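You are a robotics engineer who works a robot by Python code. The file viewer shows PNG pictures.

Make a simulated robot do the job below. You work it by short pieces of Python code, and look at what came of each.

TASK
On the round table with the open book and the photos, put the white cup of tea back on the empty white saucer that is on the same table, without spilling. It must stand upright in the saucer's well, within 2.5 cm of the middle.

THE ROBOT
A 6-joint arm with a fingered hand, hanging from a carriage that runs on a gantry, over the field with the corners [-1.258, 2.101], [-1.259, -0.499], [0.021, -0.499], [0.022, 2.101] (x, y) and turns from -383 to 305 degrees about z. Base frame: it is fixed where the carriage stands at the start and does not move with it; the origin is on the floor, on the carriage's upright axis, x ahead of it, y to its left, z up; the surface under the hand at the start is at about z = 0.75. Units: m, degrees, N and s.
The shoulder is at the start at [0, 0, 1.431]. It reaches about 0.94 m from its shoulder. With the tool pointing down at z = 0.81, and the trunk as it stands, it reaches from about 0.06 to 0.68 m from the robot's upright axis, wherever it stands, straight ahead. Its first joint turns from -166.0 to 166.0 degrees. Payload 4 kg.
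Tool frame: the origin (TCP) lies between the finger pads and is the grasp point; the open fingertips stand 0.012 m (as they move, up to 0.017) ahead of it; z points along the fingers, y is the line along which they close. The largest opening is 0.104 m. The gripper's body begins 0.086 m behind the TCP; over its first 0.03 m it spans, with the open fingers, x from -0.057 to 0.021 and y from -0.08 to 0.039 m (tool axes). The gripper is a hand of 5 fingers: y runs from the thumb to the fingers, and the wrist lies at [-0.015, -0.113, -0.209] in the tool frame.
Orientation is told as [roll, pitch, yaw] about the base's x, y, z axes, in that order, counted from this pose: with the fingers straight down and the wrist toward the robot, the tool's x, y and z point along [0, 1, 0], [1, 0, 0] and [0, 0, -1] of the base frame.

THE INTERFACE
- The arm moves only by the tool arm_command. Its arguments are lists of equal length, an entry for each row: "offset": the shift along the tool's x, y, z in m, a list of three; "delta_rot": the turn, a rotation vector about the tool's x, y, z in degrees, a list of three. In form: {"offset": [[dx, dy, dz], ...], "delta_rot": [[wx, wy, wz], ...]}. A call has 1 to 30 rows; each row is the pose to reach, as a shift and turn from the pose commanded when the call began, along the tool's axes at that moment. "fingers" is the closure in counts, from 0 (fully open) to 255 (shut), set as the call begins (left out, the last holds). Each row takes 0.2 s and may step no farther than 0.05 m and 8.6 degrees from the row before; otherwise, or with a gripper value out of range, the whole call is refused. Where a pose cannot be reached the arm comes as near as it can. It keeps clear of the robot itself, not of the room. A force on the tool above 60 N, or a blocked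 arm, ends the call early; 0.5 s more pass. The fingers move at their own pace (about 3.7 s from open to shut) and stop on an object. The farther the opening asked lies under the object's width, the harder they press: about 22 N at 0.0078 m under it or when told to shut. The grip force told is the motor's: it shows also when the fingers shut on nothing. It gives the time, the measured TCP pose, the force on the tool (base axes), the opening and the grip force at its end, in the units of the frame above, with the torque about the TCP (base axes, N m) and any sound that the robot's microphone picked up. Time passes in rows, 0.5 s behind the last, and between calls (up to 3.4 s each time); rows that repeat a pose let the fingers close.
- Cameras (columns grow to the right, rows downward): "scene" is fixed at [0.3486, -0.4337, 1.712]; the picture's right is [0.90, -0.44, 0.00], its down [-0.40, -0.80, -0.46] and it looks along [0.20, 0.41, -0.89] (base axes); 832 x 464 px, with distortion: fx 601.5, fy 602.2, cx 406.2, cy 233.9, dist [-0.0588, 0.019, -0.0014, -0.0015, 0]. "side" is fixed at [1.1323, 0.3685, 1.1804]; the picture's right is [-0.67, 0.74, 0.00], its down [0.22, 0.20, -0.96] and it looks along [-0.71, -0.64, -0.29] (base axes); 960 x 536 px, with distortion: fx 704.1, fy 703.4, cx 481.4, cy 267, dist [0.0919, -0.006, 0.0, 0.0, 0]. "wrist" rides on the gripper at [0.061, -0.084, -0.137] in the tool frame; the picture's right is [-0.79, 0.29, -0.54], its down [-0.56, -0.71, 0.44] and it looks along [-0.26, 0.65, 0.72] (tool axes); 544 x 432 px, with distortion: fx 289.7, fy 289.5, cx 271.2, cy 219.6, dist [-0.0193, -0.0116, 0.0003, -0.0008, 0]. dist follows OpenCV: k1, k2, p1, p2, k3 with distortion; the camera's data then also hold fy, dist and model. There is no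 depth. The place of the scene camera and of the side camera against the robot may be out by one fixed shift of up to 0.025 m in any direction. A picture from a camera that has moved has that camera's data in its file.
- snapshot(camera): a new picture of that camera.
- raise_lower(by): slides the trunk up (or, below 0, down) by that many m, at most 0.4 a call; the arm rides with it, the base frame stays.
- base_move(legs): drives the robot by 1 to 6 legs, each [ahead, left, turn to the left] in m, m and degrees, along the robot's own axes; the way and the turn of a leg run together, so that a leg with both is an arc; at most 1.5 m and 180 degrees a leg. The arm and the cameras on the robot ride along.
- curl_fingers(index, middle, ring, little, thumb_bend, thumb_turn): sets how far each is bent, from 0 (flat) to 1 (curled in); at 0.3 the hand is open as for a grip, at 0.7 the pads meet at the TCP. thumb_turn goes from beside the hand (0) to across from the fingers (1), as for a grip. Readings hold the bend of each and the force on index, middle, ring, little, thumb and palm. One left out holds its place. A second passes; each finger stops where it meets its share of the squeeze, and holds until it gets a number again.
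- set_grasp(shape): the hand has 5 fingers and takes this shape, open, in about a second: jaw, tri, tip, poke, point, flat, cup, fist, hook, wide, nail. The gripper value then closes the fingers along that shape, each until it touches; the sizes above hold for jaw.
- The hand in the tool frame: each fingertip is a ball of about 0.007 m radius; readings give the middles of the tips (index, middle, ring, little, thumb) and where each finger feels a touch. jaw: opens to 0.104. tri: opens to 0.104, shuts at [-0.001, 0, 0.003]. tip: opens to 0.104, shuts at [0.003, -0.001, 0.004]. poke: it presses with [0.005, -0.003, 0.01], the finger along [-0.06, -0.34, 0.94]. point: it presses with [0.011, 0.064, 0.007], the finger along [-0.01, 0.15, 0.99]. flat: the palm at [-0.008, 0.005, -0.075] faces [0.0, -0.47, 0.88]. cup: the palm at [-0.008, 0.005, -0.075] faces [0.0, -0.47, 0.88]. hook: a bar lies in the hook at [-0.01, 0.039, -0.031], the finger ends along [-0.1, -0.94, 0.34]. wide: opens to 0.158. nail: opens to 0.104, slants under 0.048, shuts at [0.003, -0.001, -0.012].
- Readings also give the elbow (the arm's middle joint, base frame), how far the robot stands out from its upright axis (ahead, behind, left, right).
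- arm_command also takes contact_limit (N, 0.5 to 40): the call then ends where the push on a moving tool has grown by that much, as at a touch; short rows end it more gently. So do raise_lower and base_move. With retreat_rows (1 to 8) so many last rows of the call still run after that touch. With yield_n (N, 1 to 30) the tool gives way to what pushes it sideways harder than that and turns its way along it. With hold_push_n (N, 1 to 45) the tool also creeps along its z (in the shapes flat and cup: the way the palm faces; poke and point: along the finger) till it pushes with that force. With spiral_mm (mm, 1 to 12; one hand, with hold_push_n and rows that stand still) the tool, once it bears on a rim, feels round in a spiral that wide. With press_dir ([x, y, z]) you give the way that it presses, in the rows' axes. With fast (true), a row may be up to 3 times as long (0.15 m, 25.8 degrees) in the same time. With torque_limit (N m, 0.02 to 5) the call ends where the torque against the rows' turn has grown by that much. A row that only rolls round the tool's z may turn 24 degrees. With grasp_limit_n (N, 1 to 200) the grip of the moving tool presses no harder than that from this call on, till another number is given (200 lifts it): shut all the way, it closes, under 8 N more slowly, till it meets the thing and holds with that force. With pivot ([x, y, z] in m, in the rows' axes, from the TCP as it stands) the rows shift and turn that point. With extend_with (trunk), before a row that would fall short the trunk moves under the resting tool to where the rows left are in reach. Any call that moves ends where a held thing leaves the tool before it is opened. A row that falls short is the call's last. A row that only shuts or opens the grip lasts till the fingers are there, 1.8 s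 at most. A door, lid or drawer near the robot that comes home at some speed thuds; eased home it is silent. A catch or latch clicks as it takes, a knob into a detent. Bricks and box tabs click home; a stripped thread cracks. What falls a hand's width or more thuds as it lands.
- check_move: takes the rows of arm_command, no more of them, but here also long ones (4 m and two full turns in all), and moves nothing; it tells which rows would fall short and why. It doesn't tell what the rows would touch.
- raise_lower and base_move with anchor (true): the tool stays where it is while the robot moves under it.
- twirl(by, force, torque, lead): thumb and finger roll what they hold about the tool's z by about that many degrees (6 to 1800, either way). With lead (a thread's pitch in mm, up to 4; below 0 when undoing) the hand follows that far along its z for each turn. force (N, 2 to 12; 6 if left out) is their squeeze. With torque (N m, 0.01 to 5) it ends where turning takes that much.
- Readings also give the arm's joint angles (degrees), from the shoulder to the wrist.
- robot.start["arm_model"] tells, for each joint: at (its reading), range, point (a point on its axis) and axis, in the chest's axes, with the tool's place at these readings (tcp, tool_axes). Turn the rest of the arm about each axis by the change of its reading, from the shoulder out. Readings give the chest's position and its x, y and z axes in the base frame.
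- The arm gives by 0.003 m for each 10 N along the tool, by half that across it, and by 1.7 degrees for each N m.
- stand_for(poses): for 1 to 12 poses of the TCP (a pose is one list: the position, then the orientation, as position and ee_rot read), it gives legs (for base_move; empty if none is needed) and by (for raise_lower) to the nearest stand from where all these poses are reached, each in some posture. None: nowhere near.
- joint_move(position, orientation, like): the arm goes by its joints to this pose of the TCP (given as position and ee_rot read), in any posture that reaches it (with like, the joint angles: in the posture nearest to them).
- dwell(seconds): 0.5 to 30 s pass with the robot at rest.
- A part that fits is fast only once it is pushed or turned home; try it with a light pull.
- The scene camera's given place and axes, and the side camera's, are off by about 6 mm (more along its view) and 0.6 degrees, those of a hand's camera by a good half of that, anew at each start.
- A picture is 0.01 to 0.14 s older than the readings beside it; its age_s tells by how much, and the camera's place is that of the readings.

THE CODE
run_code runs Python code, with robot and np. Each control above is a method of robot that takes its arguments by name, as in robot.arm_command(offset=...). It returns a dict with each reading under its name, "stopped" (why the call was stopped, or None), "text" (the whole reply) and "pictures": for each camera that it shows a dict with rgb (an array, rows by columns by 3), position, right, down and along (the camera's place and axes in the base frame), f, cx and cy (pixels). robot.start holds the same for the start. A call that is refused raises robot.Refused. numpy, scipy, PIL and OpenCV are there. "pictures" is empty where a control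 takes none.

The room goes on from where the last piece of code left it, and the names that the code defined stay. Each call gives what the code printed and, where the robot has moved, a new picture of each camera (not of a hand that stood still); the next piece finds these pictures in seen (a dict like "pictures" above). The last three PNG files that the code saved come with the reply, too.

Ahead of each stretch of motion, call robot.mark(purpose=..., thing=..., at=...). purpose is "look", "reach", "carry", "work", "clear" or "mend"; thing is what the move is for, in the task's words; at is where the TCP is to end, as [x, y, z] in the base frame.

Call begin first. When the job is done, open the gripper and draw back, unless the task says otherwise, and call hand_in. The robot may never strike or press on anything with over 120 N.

Request:
begin()

```text
The code runs in /workdir/runs/start0.
time_s: 0.0
position: [0.5211, 0.1174, 0.9898]
ee_rot: [-0.1, 0.1, -0.1]
force: [-0.6, 0.2, -0.3]
ft_torque: [-0.03, -0.01, 0.02]
gripper_width: 0.1039
grasp_force: 0.1
shape: jaw
bend: [0.3, 0.3, 0.3, 0.3, 0.3, 0.98]
finger forces: [0.0, 0.0, 0.1, 0.0, 0.0, 0.1]
fingertips: [[0.0108, 0.0583, 0.0035], [-0.0099, 0.0591, 0.0045], [-0.0316, 0.0593, 0.0], [-0.0557, 0.0548, -0.0179], [0.0003, -0.058, 0.0022]]
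joint angles: [-24.6, 21.3, 0.0, 100.4, 79.8, -75.3, -59.3]
elbow: [0.156, 0.0718, 1.0939]
trunk travel left (down, up): [-0.381, 0.217]
robot x, y, heading: [0.0011, -0.0029, 0.1]
stands out: [0.596, 0.094, 0.226, 0.094]
chest position: [0.0006, 0.0003, 1.4301]
chest axes: [[1.0, 0.0, 0.0], [0.0, 1.0, 0.0], [0.0, 0.0, 1.0]]
at 0 s; pictures: scene, wrist, side
```

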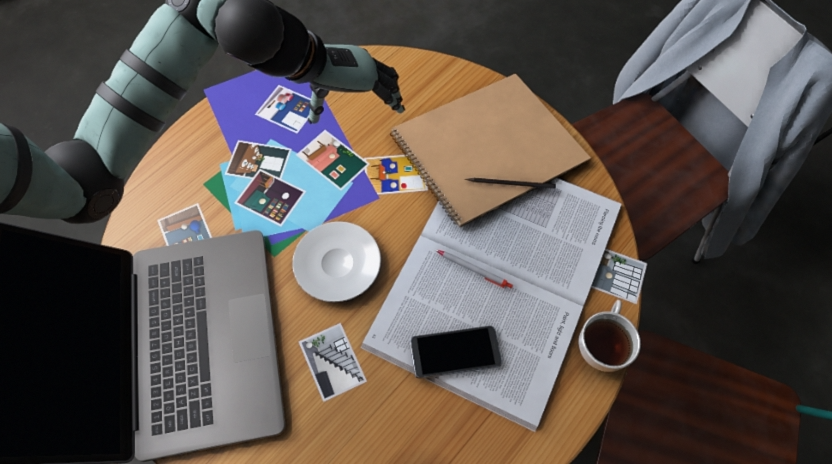

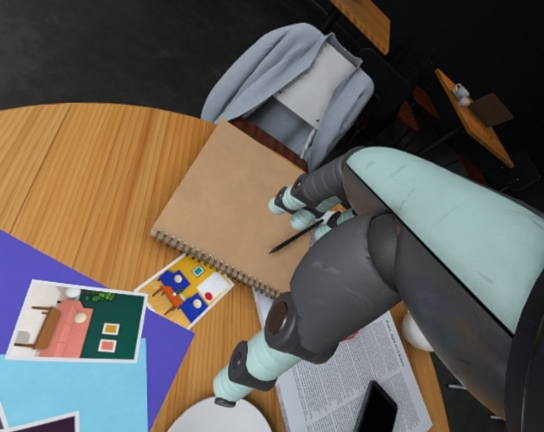

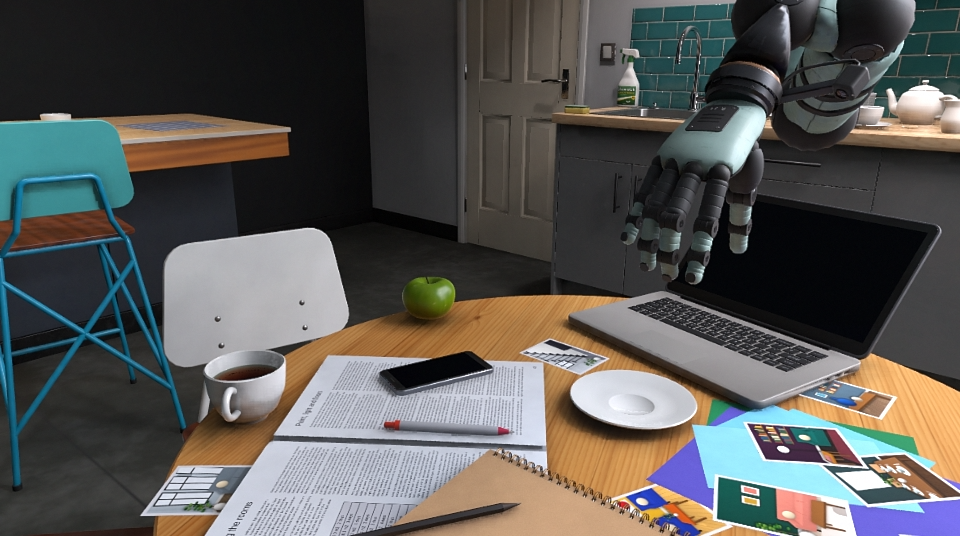

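```python
import cv2, json
from PIL import Image
S=robot.start
print(S.keys())
print(S['arm_model'])
for k,p in S['pictures'].items():
    print(k,{a:(b if a!='rgb' else b.shape) for a,b in p.items()})
def crop(p,box,s,name,grid=10):
    x0,y0,x1,y1=box
    im=cv2.resize(np.ascontiguousarray(p['rgb'][y0:y1,x0:x1]),None,fx=s,fy=s,interpolation=cv2.INTER_CUBIC)
    if grid:
        for x in range((x0//grid+1)*grid,x1,grid):
            X=int((x-x0+.5)*s); cv2.line(im,(X,0),(X,8),(255,255,0),1); cv2.putText(im,str(x),(X-12,20),0,.35,(255,255,0),1)
        for y in range((y0//grid+1)*grid,y1,grid):
            Y=int((y-y0+.5)*s); cv2.line(im,(0,Y),(8,Y),(255,255,0),1); cv2.putText(im,str(y),(10,Y+4),0,.35,(255,255,0),1)
    Image.fromarray(im).save(name)
P=S['pictures']
crop(P['scene'],(560,280,660,390),8,'a.png')
crop(P['side'],(185,330,305,440),8,'b.png')
crop(P['side'],(555,355,715,445),6,'c.png')
```

```text
dict_keys(['stopped', 'text', 'time_s', 'position', 'ee_rot', 'force', 'ft_torque', 'gripper_width', 'grasp_force', 'shape', 'bend', 'finger forces', 'fingertips', 'joint angles', 'elbow', 'trunk travel left (down, up)', 'robot x, y, heading', 'stands out', 'chest position', 'chest axes', 'pictures', 'arm_model'])
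{'at': [-24.63, 21.33, 0.0, 100.41, 79.78, -75.26, -59.32], 'range': [[-164.0, 164.0], [-66.0, 124.0], [0.0, 0.0], [2.0, 147.0], [-84.0, 84.0], [-115.0, 115.0], [-172.0, 172.0]], 'point': [[0.0, 0.0, 0.1028], [0.0, 0.0, 0.0], [0.0373, 0.0171, -0.105], [0.1561, 0.0715, -0.3365], [0.3642, 0.1669, -0.239], [0.4069, 0.1019, -0.2317], [0.449, 0.1019, -0.2876]], 'axis': [[0.0, 0.0, -1.0], [0.4167, -0.909, 0.0], [0.0, 0.0, 0.0], [0.4167, -0.909, 0.0], [0.4783, 0.2193, -0.8504], [-0.6869, -0.51, -0.5178], [0.6018, 0.0004, -0.7987]], 'slides': [False, False, False, False, False, False, False], 'tcp': [0.5204, 0.117, -0.4409], 'tool_axes': [[0.0, 1.0, 0.0005], [1.0, 0.0, 0.0], [0.0, 0.0005, -1.0]]}
scene {'position': array([ 0.3486, -0.4337,  1.712 ]), 'right': array([ 0.896 , -0.4441,  0.    ]), 'down': array([-0.3953, -0.7974, -0.456 ]), 'along': array([ 0.2025,  0.4086, -0.89  ]), 'f': 601.5, 'cx': 406.2, 'cy': 233.9, 'fy': 602.2, 'dist': array([-0.0588,  0.019 , -0.0014, -0.0015,  0.    ]), 'model': 'radial', 'age_s': 0.084, 'rgb': (464, 832, 3)}
wrist {'position': array([0.4354, 0.179 , 1.1255]), 'right': array([ 0.2896, -0.7897,  0.5408]), 'down': array([-0.7057, -0.5579, -0.4368]), 'along': array([ 0.6466, -0.2553, -0.7189]), 'f': 289.7, 'cx': 271.2, 'cy': 219.6, 'fy': 289.5, 'dist': array([-0.0193, -0.0116,  0.0003, -0.0008,  0.    ]), 'model': 'radial', 'age_s': 0.093, 'rgb': (432, 544, 3)}
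side {'position': array([1.1323, 0.3685, 1.1804]), 'right': array([-0.6684,  0.7438,  0.    ]), 'down': array([ 0.2176,  0.1956, -0.9562]), 'along': array([-0.7112, -0.6391, -0.2926]), 'f': 704.1, 'cx': 481.4, 'cy': 267.0, 'fy': 703.4, 'dist': array([ 0.0919, -0.006 ,  0.    ,  0.    ,  0.    ]), 'model': 'radial', 'age_s': 0.105, 'rgb': (536, 960, 3)}
at 0 s; pictures: a.png, b.png, c.png
```

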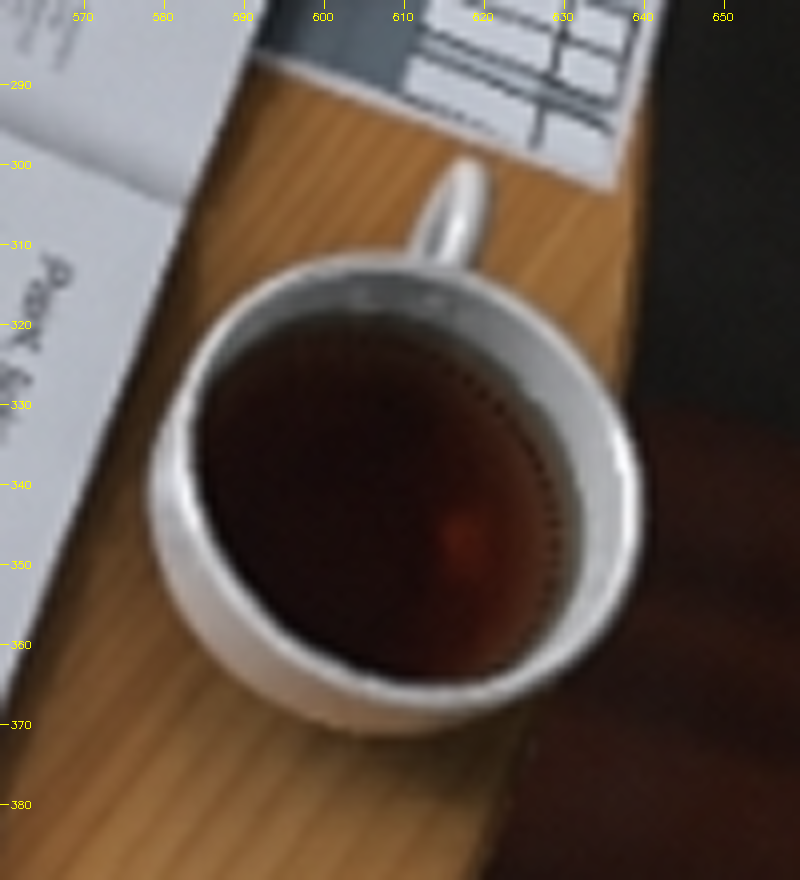

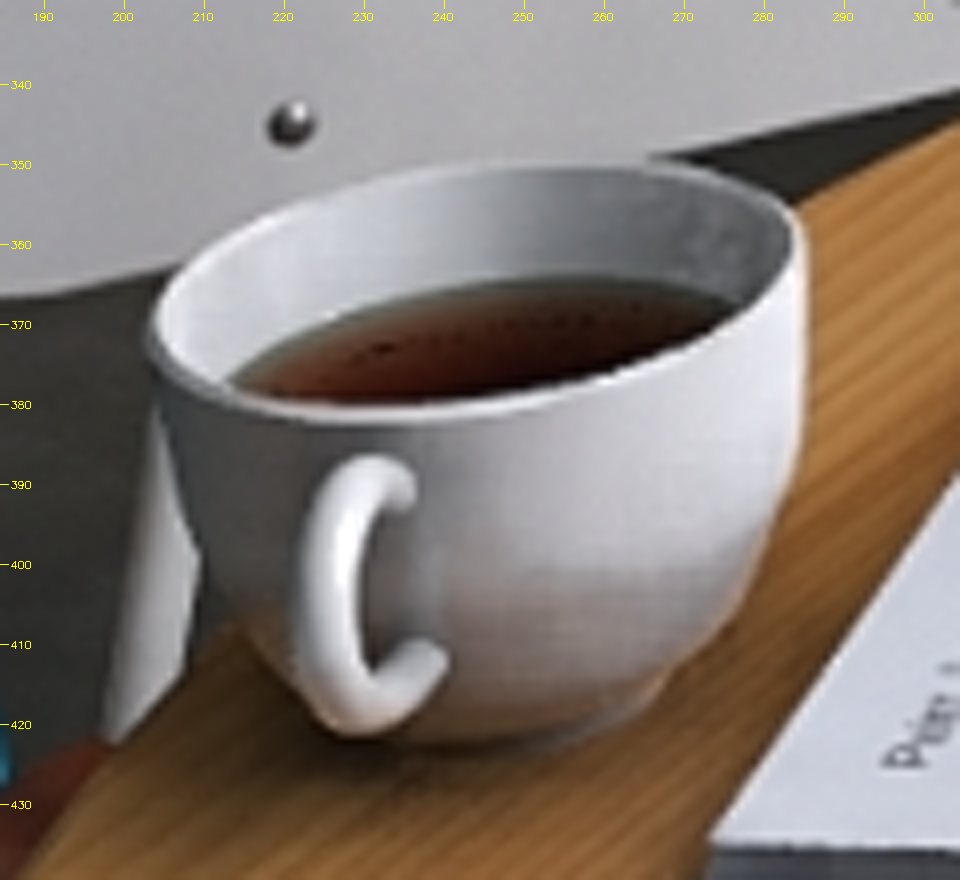

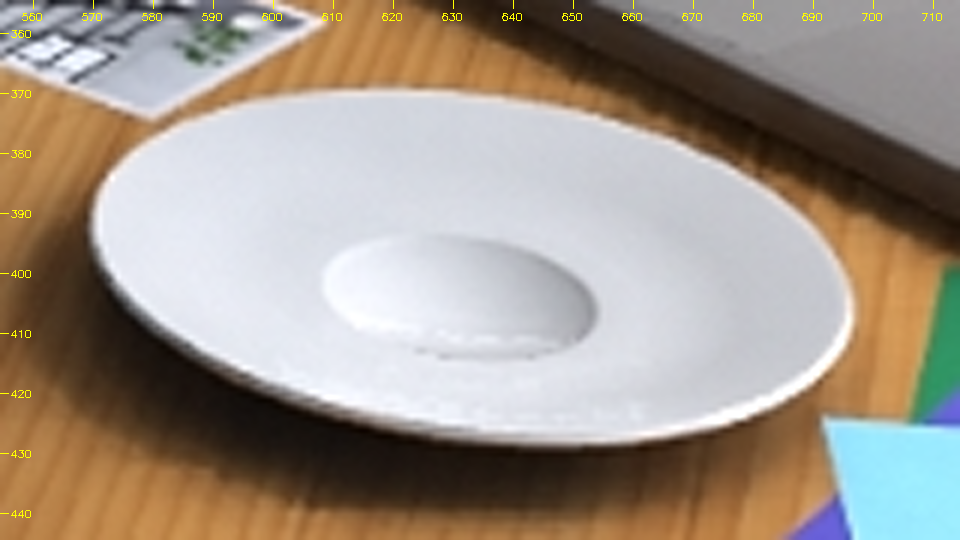

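```python
from scipy.spatial.transform import Rotation as Rot
from scipy.optimize import least_squares
def K(p): return np.array([[p['f'],0,p['cx']],[0,p['fy'],p['cy']],[0,0,1.]])
def Rc(p): return np.array([p['right'],p['down'],p['along']])
def ray(p,uv):
    x=cv2.undistortPoints(np.array([[uv]],float),K(p),np.array(p['dist']))[0,0]
    d=Rc(p).T@np.array([x[0],x[1],1.]); return d/np.linalg.norm(d)
def onz(p,uv,z):
    d=ray(p,uv); o=np.array(p['position']); return o+d*(z-o[2])/d[2]
def proj(p,X):
    X=np.atleast_2d(X); c=(X-np.array(p['position']))@Rc(p).T
    return cv2.projectPoints(c.astype(float),np.zeros(3),np.zeros(3),K(p),np.array(p['dist']))[0][:,0]
def tri(obs):
    A=np.zeros((3,3));b=np.zeros(3)
    for p,uv in obs:
        d=ray(p,uv);M=np.eye(3)-np.outer(d,d);A+=M;b+=M@p['position']
    X=np.linalg.solve(A,b)
    return X,[np.round(proj(p,X)[0]-uv,1) for p,uv in obs]
R0=np.array([[0,1,0],[1,0,0],[0,0,-1.]]).T
def Rtool(e): return Rot.from_euler('xyz',e,degrees=True).as_matrix()@R0
def eul(R): return Rot.from_matrix(R@R0.T).as_euler('xyz',degrees=True)
np.set_printoptions(precision=4,suppress=True)
tips=np.array(S['position'])+np.array(S['fingertips'])@Rtool(S['ee_rot']).T
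print(tips)
for k in P: print(k,proj(P[k],tips))
crop(P['scene'],(285,210,395,310),8,'a.png')
crop(P['scene'],(295,40,415,135),8,'b.png')
crop(P['side'],(610,180,770,295),6,'c.png')
```

```text
[[0.5794 0.1281 0.9862]
 [0.5802 0.1074 0.9852]
 [0.5803 0.0857 0.9898]
 [0.5758 0.0616 1.0077]
 [0.4631 0.1178 0.9877]]
scene [[378.3778  98.197 ]
 [384.6302 107.9854]
 [390.8378 116.2642]
 [394.9298 121.4403]
 [310.5108 129.752 ]]
wrist [[280.4153 202.2383]
 [301.9757 218.3239]
 [328.0168 231.784 ]
 [369.0802 244.6551]
 [231.7141 381.7322]]
side [[705.9062 288.6148]
 [682.4943 284.7204]
 [659.9245 274.7334]
 [639.6266 249.4267]
 [750.0045 256.3035]]
at 0 s; pictures: a.png, b.png, c.png
```

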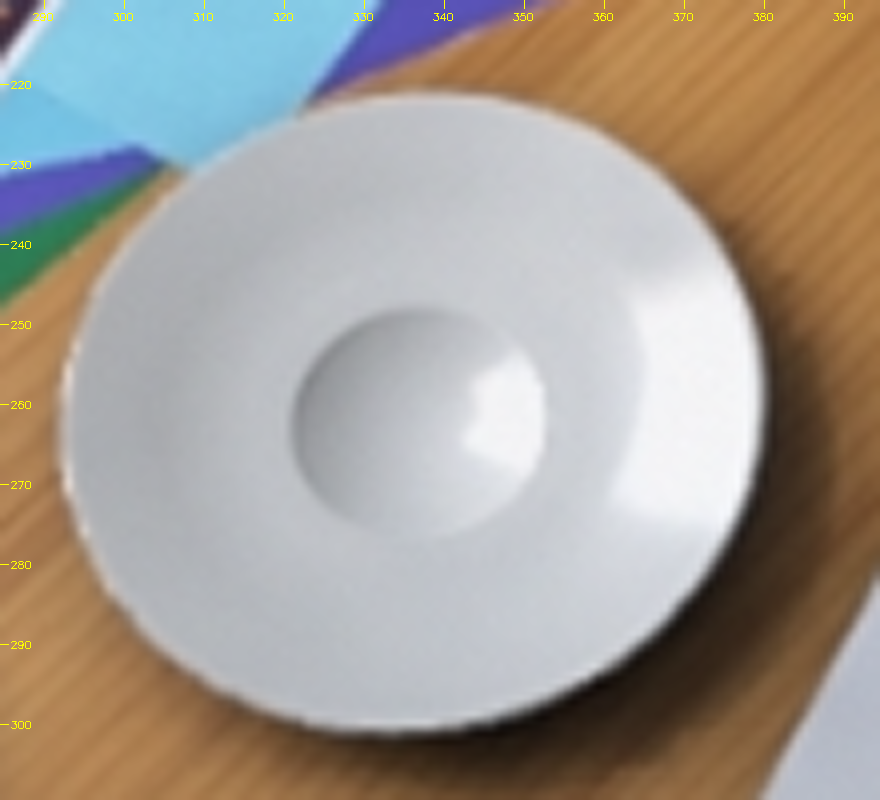

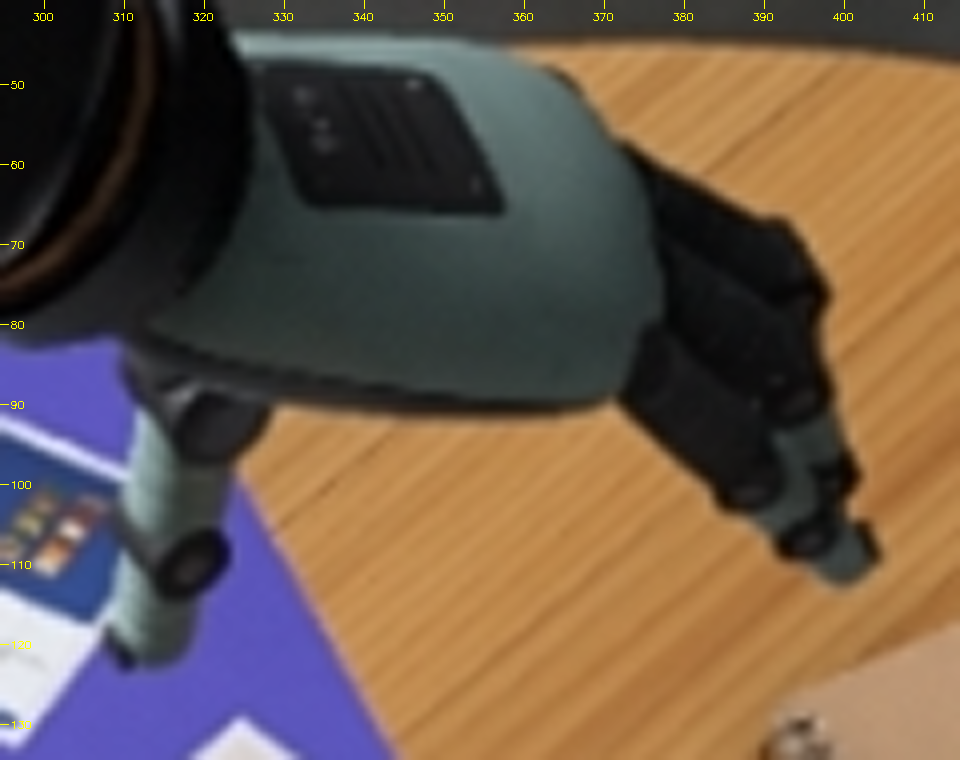

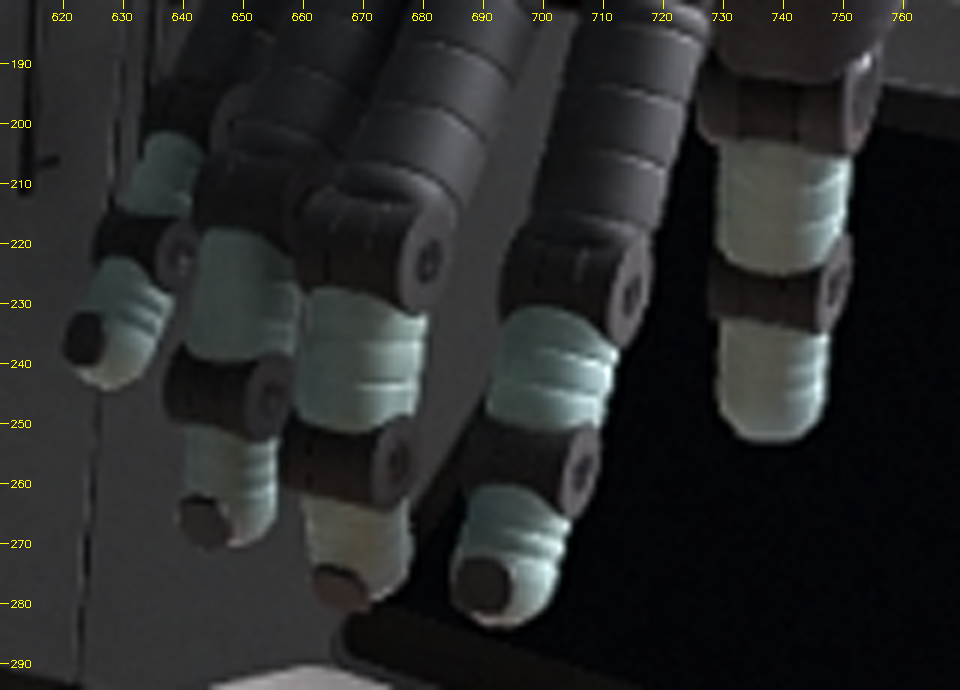

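```python
crop(P['scene'],(200,60,480,260),5,'a.png',20)
crop(P['wrist'],(0,200,300,432),5,'b.png',20)
crop(P['side'],(600,370,960,536),4,'c.png',20)
```

```text
at 0 s; pictures: a.png, b.png, c.png
```

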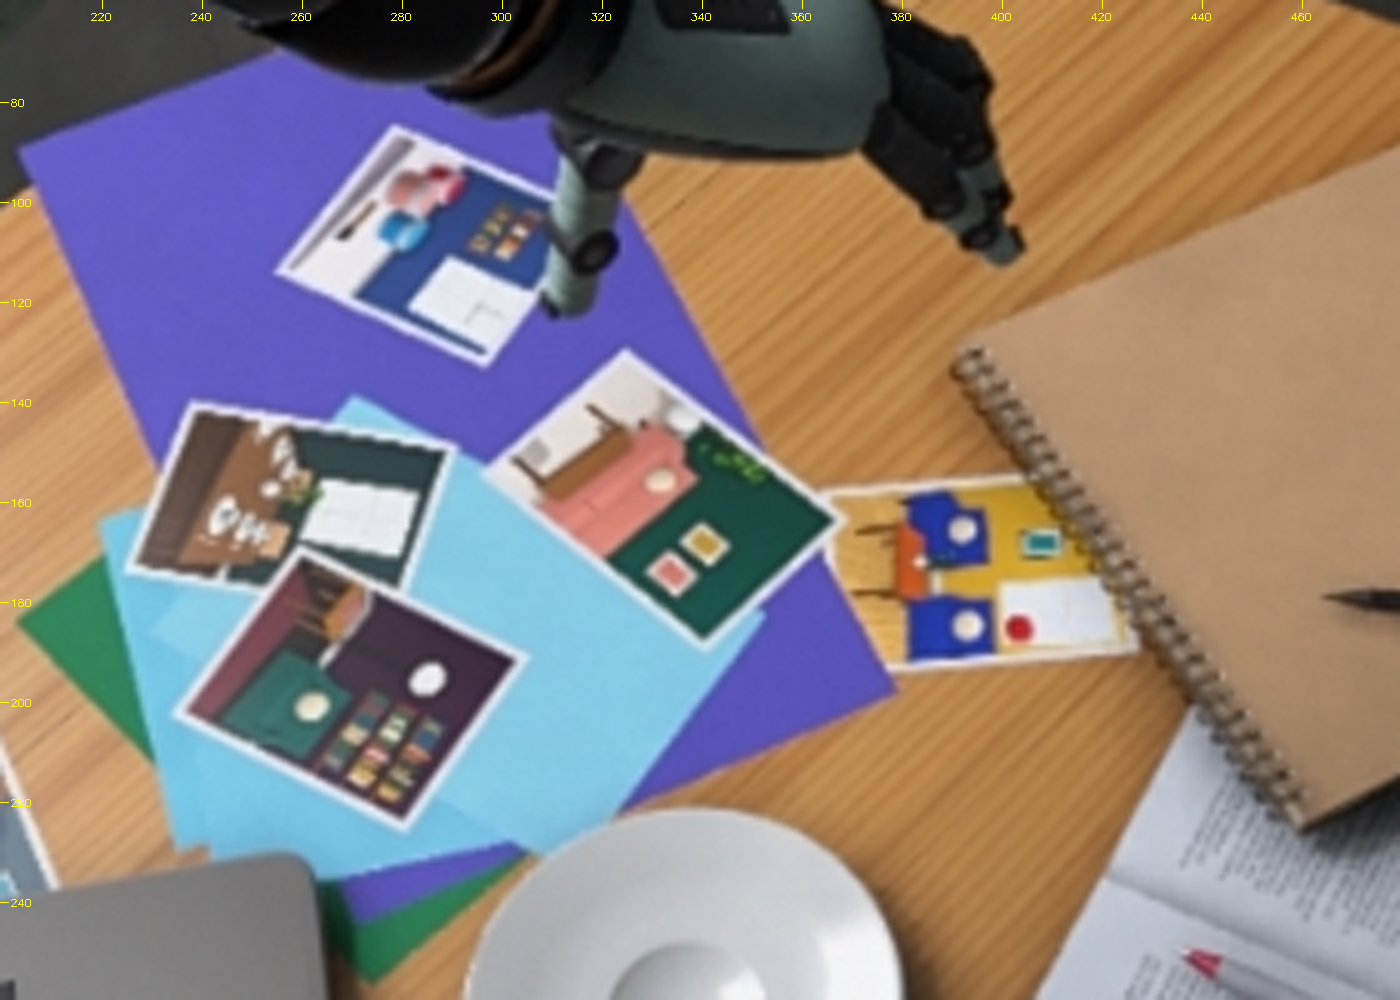

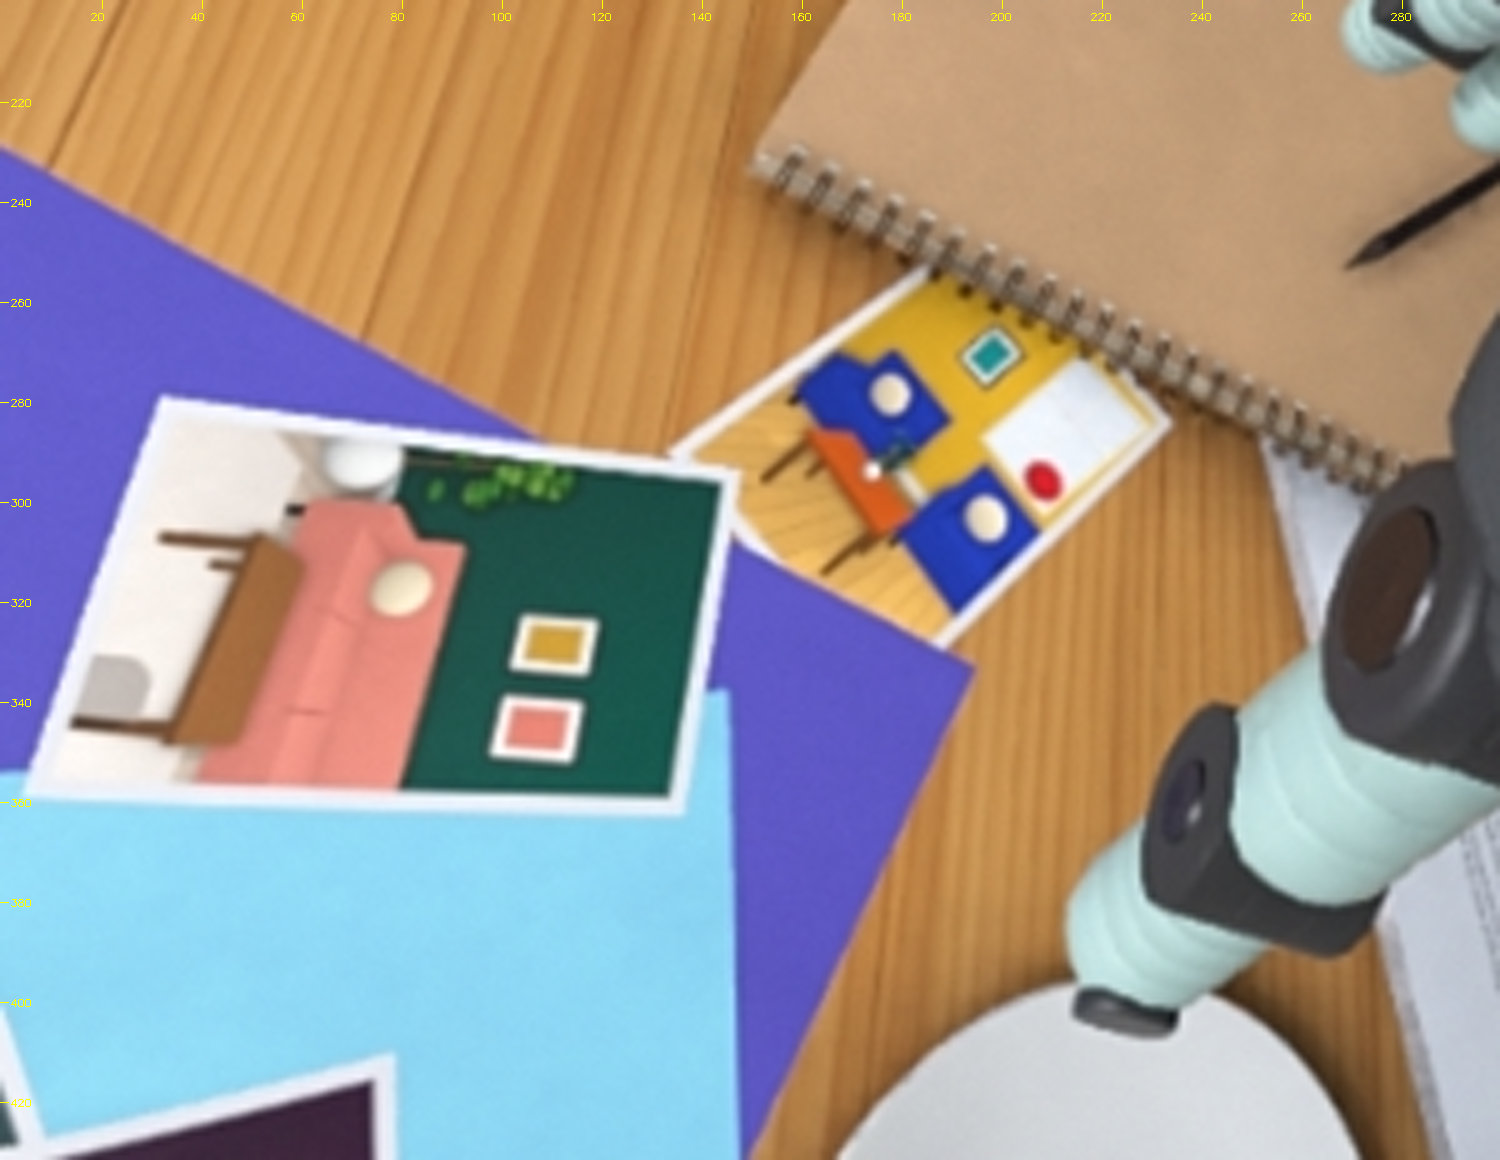

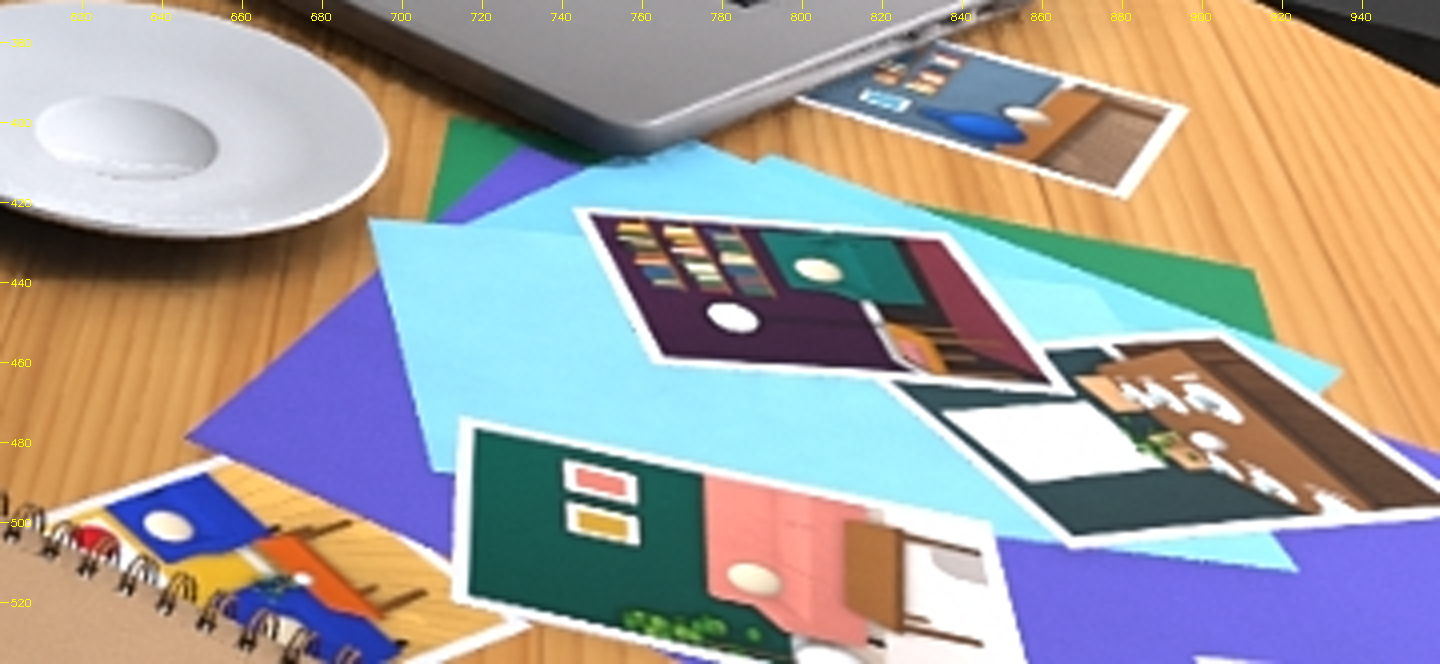

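```python
crop(P['scene'],(285,230,665,445),4,'d.png',20)
crop(P['wrist'],(240,230,480,432),5,'e.png',20)
crop(P['side'],(130,325,630,536),3,'f.png',20)
```

```text
at 0 s; pictures: d.png, e.png, f.png
```

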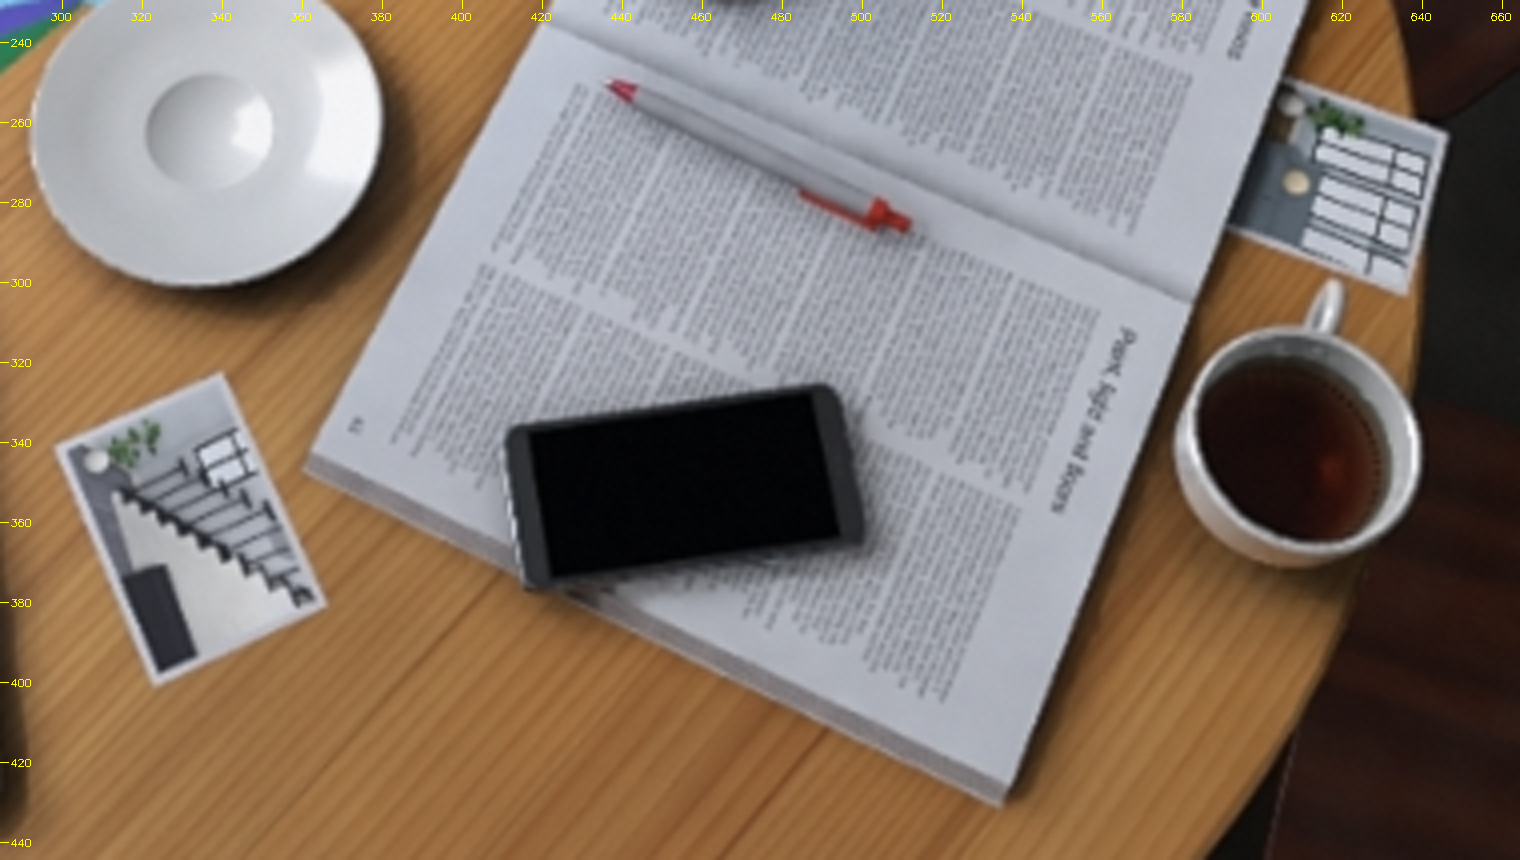

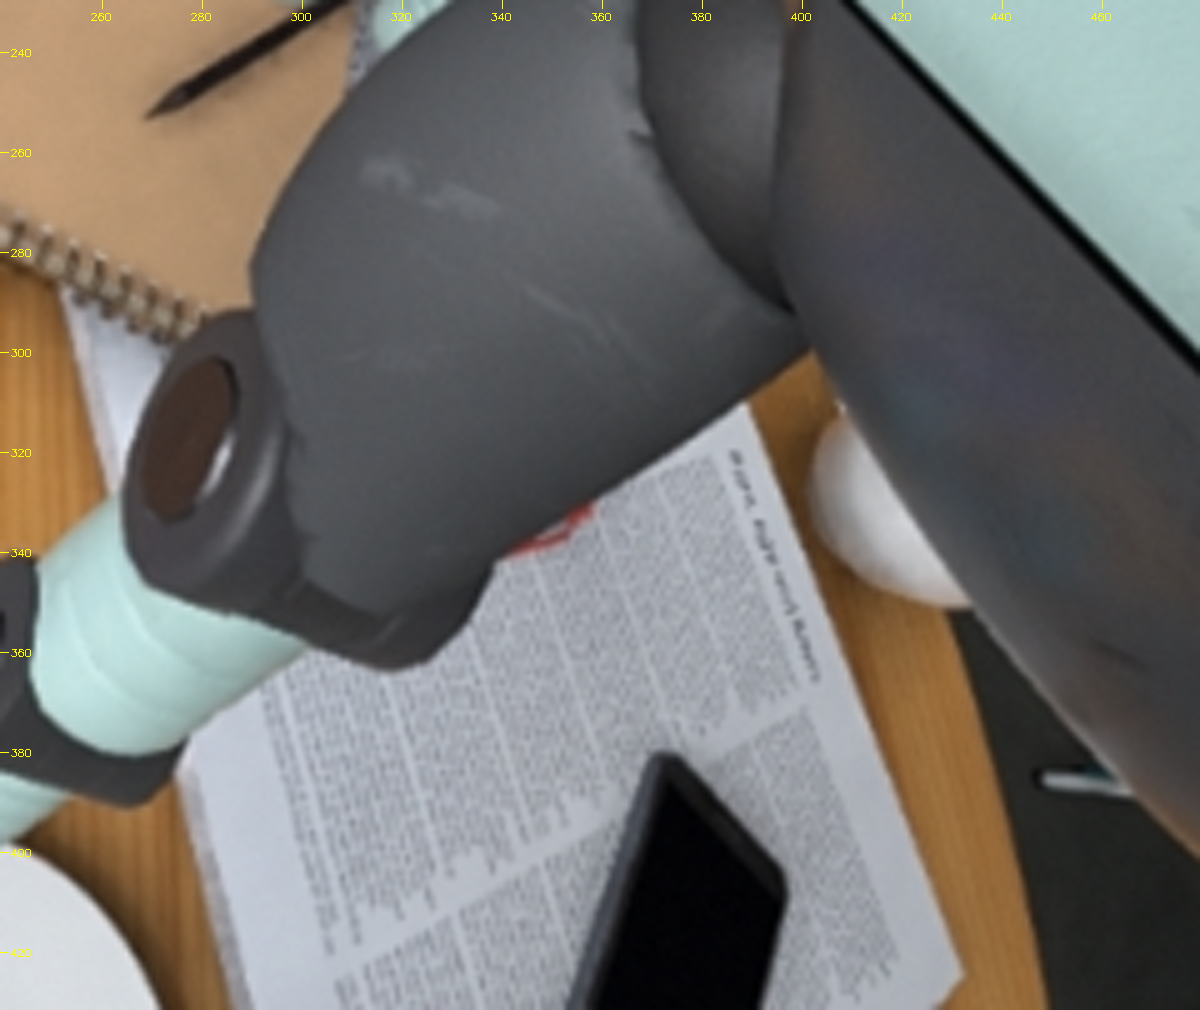

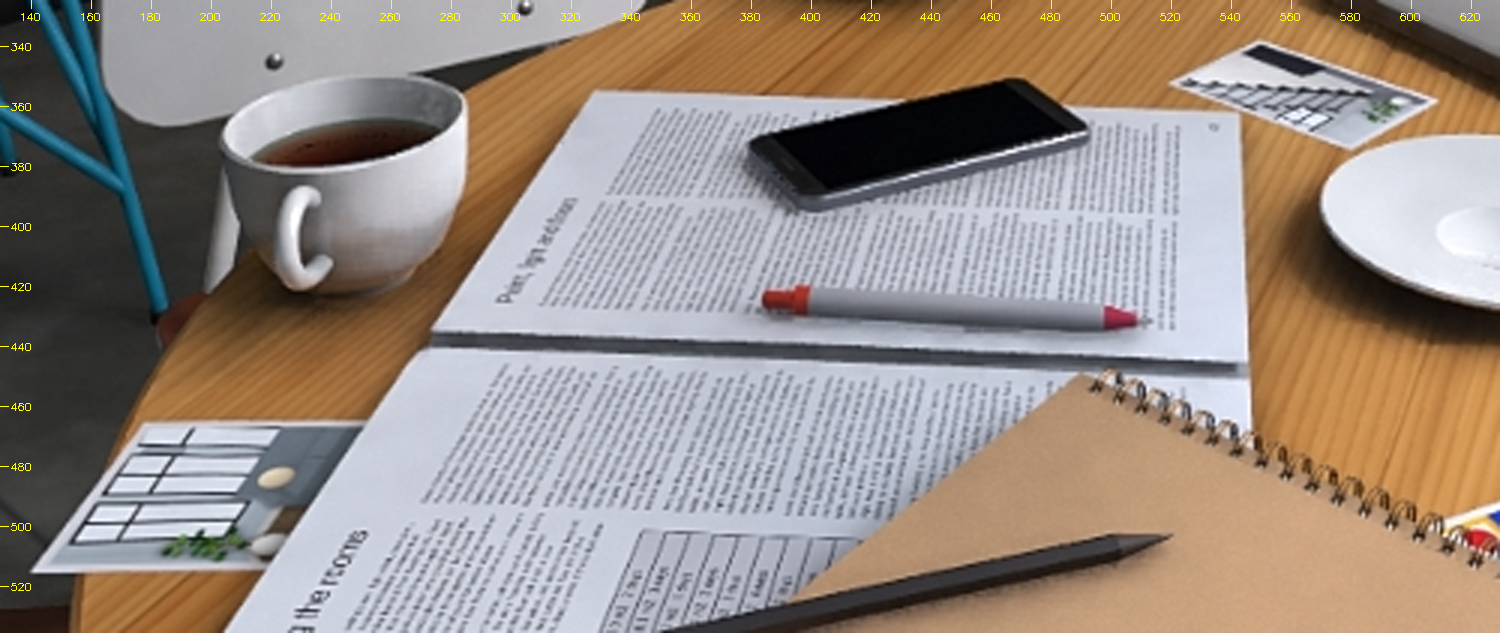

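```python
def cv(x0,y0,s): return lambda X,Y:(x0+X/s-.5,y0+Y/s-.5)
A=cv(200,60,5);B=cv(0,200,5);C=cv(600,370,4);D=cv(285,230,4);E=cv(240,230,5);F=cv(130,325,3)
# (flat on table?, obs)
L=[(1,dict(scene=A(703,652),wrist=B(684,815),side=C(461,417))),
(1,dict(scene=A(848,519),wrist=B(741,470),side=C(451,601))),
(1,dict(scene=A(483,470),wrist=B(23,796),side=C(991,521))),
(1,dict(scene=A(627,348),wrist=B(162,395))),
(1,dict(scene=A(899,690),wrist=B(975,667),side=C(184,438))),
(1,dict(scene=A(530,657),wrist=B(395,1052),side=C(654,364))),
(1,dict(scene=A(405,833),side=C(573,208))),
(1,dict(scene=A(172,713),side=C(950,233))),
(1,dict(scene=A(660,481),wrist=B(401,588),side=C(753,579))),
(1,dict(scene=A(968,626),wrist=B(986,518),side=C(168,526))),
(1,dict(scene=A(16,622),side=C(1254,269))),
(1,dict(scene=D(222,372),side=F(1351,150))),
(1,dict(scene=D(54,446),side=F(1439,101))),
(1,dict(scene=D(155,687),side=F(1259,40))),
(1,dict(scene=D(328,605),side=F(1169,83))),
(1,dict(scene=D(1449,132),side=F(31,573))),
(1,dict(scene=D(1407,296),side=F(144,422))),
(1,dict(scene=D(1296,182),side=F(276,477))),
(0,dict(scene=D(1011,787),side=F(594,91),wrist=E(964,972))),
(0,dict(scene=D(311,452),side=F(1240,113))),
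(0,dict(scene=A(1322,597),side=F(1173,536),wrist=B(1344,268))),
]
tipobs=[('side',0,(694,275.5)),('side',1,(669.5,272)),('side',2,(648,263)),('side',3,(627.5,237.5)),('side',4,(738.3,244.5)),('scene',3,(400,108.5)),('scene',4,(313.5,118)),('wrist',0,(279,203.5)),('wrist',4,(229.5,385))]
def adj(p,d,w):
    q=dict(p);R=Rot.from_rotvec(w).as_matrix()
    q['position']=np.array(p['position'])+d
    for k in('right','down','along'): q[k]=R@p[k]
    return q
def cams(x): return dict(scene=adj(P['scene'],x[0:3]+x[3:6],x[6:9]),side=adj(P['side'],x[0:3]+x[9:12],x[12:15]),wrist=adj(P['wrist'],x[15:18],x[18:21]))
X0=np.array([tri([(P[k],v) for k,v in o.items()])[0] for f,o in L])
def res(x):
    c=cams(x);r=[x[0:3]/.015,x[3:6]/.005,x[9:12]/.005,x[6:9]/.007,x[12:15]/.007,x[15:18]/.0025,x[18:21]/.004,[(x[21]-.75)/.01]]
    X=x[22:].reshape(-1,3)
    for (f,o),p in zip(L,X):
        for k,v in o.items(): r.append((proj(c[k],p)[0]-v)/.5)
        if f: r.append([(p[2]-x[21])/.001])
    for k,i,v in tipobs: r.append((proj(c[k],tips[i])[0]-v)/(3 if k=='wrist' else 1.3))
    return np.concatenate(r)
sol=least_squares(res,np.r_[np.zeros(21),.75,X0.ravel()],x_scale=.01)
xs=sol.x;print(sol.cost,xs[:21].reshape(-1,3),xs[21]);print(xs[22:].reshape(-1,3))
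Cc=cams(xs)
for k,i,v in tipobs: print(k,i,proj(Cc[k],tips[i])[0]-v)
def fitcirc(obs,x0):
    def r(x):
        return np.array([np.linalg.norm(onz(p,uv,x[2])[:2]-x[:2])-x[3] for p,uv in obs])
    s=least_squares(r,x0);return s.x,np.abs(s.fun).max()
a=cv(560,280,8);b=cv(185,330,8);c_=cv(555,355,6);d_=cv(285,210,8)
rim=[(Cc['scene'],a(*u)) for u in[(380,252),(642,505),(430,707),(172,430),(560,318),(570,655),(240,298),(230,603)]]+[(Cc['side'],b(*u)) for u in[(149,330),(805,240),(560,157),(380,424),(300,200),(600,389),(740,176),(220,404)]]
print('cup rim',fitcirc(rim,[.7,-.3,.82,.045]))
sau=[(Cc['scene'],d_(*u)) for u in[(425,90),(768,390),(400,738),(58,430),(190,172),(660,168),(650,637),(150,637)]]+[(Cc['side'],c_(*u)) for u in[(90,220),(400,88),(855,308),(570,447),(700,148),(300,400)]]
print('saucer',fitcirc(sau,[.45,-.0,.77,.075]))
well=[(Cc['scene'],d_(*u)) for u in[(420,305),(547,420),(420,540),(290,425)]]+[(Cc['side'],c_(*u)) for u in[(321,282),(440,234),(598,312),(490,360)]]
print('well',fitcirc(well,[.45,-.0,.76,.03]))
print('handle',tri([(Cc['scene'],a(468,168)),(Cc['side'],b(328,570))]))
```

```text
13.007497376660867 [[-0.0081  0.0027 -0.0156]
 [ 0.0012 -0.0018 -0.0029]
 [-0.0058 -0.001   0.0048]
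 [-0.0021  0.0021  0.0011]
 [ 0.0032  0.0045 -0.0025]
 [ 0.0006  0.0009  0.0032]
 [-0.0038 -0.0004 -0.0045]] 0.751617352449857
[[ 0.486   0.1272  0.7517]
 [ 0.5574  0.1568  0.7513]
 [ 0.4413  0.2361  0.7525]
 [ 0.5129  0.2658  0.7516]
 [ 0.5427  0.0811  0.7517]
 [ 0.4285  0.1533  0.752 ]
 [ 0.3614  0.1051  0.7517]
 [ 0.3026  0.1876  0.7522]
 [ 0.5012  0.2036  0.7514]
 [ 0.5772  0.0958  0.7511]
 [ 0.2629  0.252   0.7511]
 [ 0.3859 -0.1042  0.7513]
 [ 0.3127 -0.1037  0.7513]
 [ 0.3119 -0.21    0.7515]
 [ 0.3849 -0.21    0.7516]
 [ 0.9044 -0.2389  0.7518]
 [ 0.844  -0.2928  0.7517]
 [ 0.8314 -0.2289  0.7517]
 [ 0.5874 -0.3891  0.7604]
 [ 0.4039 -0.1532  0.7599]
 [ 0.6897  0.0363  0.7784]]
side 0 [-0.6952  0.1425]
side 1 [ 0.4066 -0.0603]
side 2 [-0.6286 -0.9529]
side 3 [-0.292  -0.8324]
side 4 [0.781  0.5759]
scene 3 [-0.5301  0.6457]
scene 4 [-0.1367 -0.7167]
wrist 0 [-1.6806  1.1923]
wrist 4 [-0.7905 -2.0369]
cup rim (array([ 0.7406, -0.3312,  0.8167,  0.0449]), np.float64(0.001333963875453155))
saucer (array([ 0.4229, -0.0051,  0.7679,  0.075 ]), np.float64(0.0018509394841351584))
well (array([ 0.4232, -0.0055,  0.7579,  0.0271]), np.float64(0.0006194228803278364))
handle (array([ 0.7913, -0.2839,  0.8071]), [array([ 0.3, -0. ]), array([0.4, 0.1])])
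at 0 s; pictures: none, as the robot has not moved
```

```python
cup=np.array([.7406,-.3312]);sc=np.array([.423,-.0053]);zt=.7516
# cup profile from silhouette
for u in [(806,260),(805,380),(797,470),(770,550),(738,615),(690,660),(650,705),(155,370),(172,450),(195,540),(240,625),(290,690)]:
    p=Cc['side'];d=ray(p,b(*u));o=p['position']
    t=((cup-o[:2])@d[:2])/(d[:2]@d[:2]);X=o+t*d
    print(u,'r %.4f h %.4f'%(np.linalg.norm(X[:2]-cup),X[2]-zt))
Rt=Rtool(S['ee_rot']);p0=np.array(S['position'])
for n,o in dict(ip=dict(scene=(315.5,108),side=(739,227),wrist=(252,366)),mcp=dict(scene=(318,90),side=(741,195),wrist=(298,328))).items():
    X,e=tri([(Cc[k],v) for k,v in o.items()]);print(n,Rt.T@(X-p0),e)
print('laptop hinge',tri([(Cc['scene'],(133,253)),(Cc['side'],(861,360))]))
print('laptop corners',onz(Cc['scene'],(135,460),.77),onz(Cc['scene'],(262,232),.77),onz(Cc['scene'],(283,432),.77))
d=ray(Cc['side'],(940,227));o=Cc['side']['position']
for x in(.1,.05,0,-.05): print(o+d*(x-o[0])/d[0])
print('apple',onz(Cc['side'],(429,298),.785))
for yaw in(-20,-35,-47,-60):
    print(yaw,robot.stand_for(poses=[[*cup,.80,0,0,yaw],[*cup,.88,0,0,yaw],[*sc,.88,0,0,yaw],[*sc,.805,0,0,yaw]]))
```

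```text
(806, 260) r 0.0439 h 0.0625
(805, 380) r 0.0425 h 0.0434
(797, 470) r 0.0404 h 0.0290
(770, 550) r 0.0358 h 0.0165
(738, 615) r 0.0306 h 0.0066
(690, 660) r 0.0234 h 0.0003
(650, 705) r 0.0173 h -0.0062
(155, 370) r 0.0441 h 0.0596
(172, 450) r 0.0430 h 0.0469
(195, 540) r 0.0413 h 0.0324
(240, 625) r 0.0367 h 0.0179
(290, 690) r 0.0311 h 0.0062
ip [ 0.0004 -0.052  -0.0164] [array([ 0. , -0.4]), array([-0.1,  0.4]), array([0.3, 1. ])]
mcp [ 0.0028 -0.0422 -0.0487] [array([ 0.4, -0.8]), array([0.1, 0.7]), array([0.6, 3.4])]
laptop hinge (array([0.1137, 0.1601, 0.7653]), [array([-0., -0.]), array([0., 0.])])
laptop corners [ 0.0298 -0.1739  0.77  ] [0.3281 0.0981 0.77  ] [ 0.241  -0.2302  0.77  ]
[0.1    0.2141 0.9556]
[0.05   0.2063 0.9453]
[0.     0.1985 0.935 ]
[-0.05    0.1907  0.9247]
apple [ 0.375  -0.4057  0.785 ]
-20 {'stopped': None, 'text': 'legs: None\nby: None', 'legs': None, 'by': None, 'pictures': {}}
-35 {'stopped': None, 'text': 'legs: None\nby: None', 'legs': None, 'by': None, 'pictures': {}}
-47 {'stopped': None, 'text': 'legs: None\nby: None', 'legs': None, 'by': None, 'pictures': {}}
-60 {'stopped': None, 'text': 'legs: None\nby: None', 'legs': None, 'by': None, 'pictures': {}}
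at 0 s; pictures: scene, wrist, side
```

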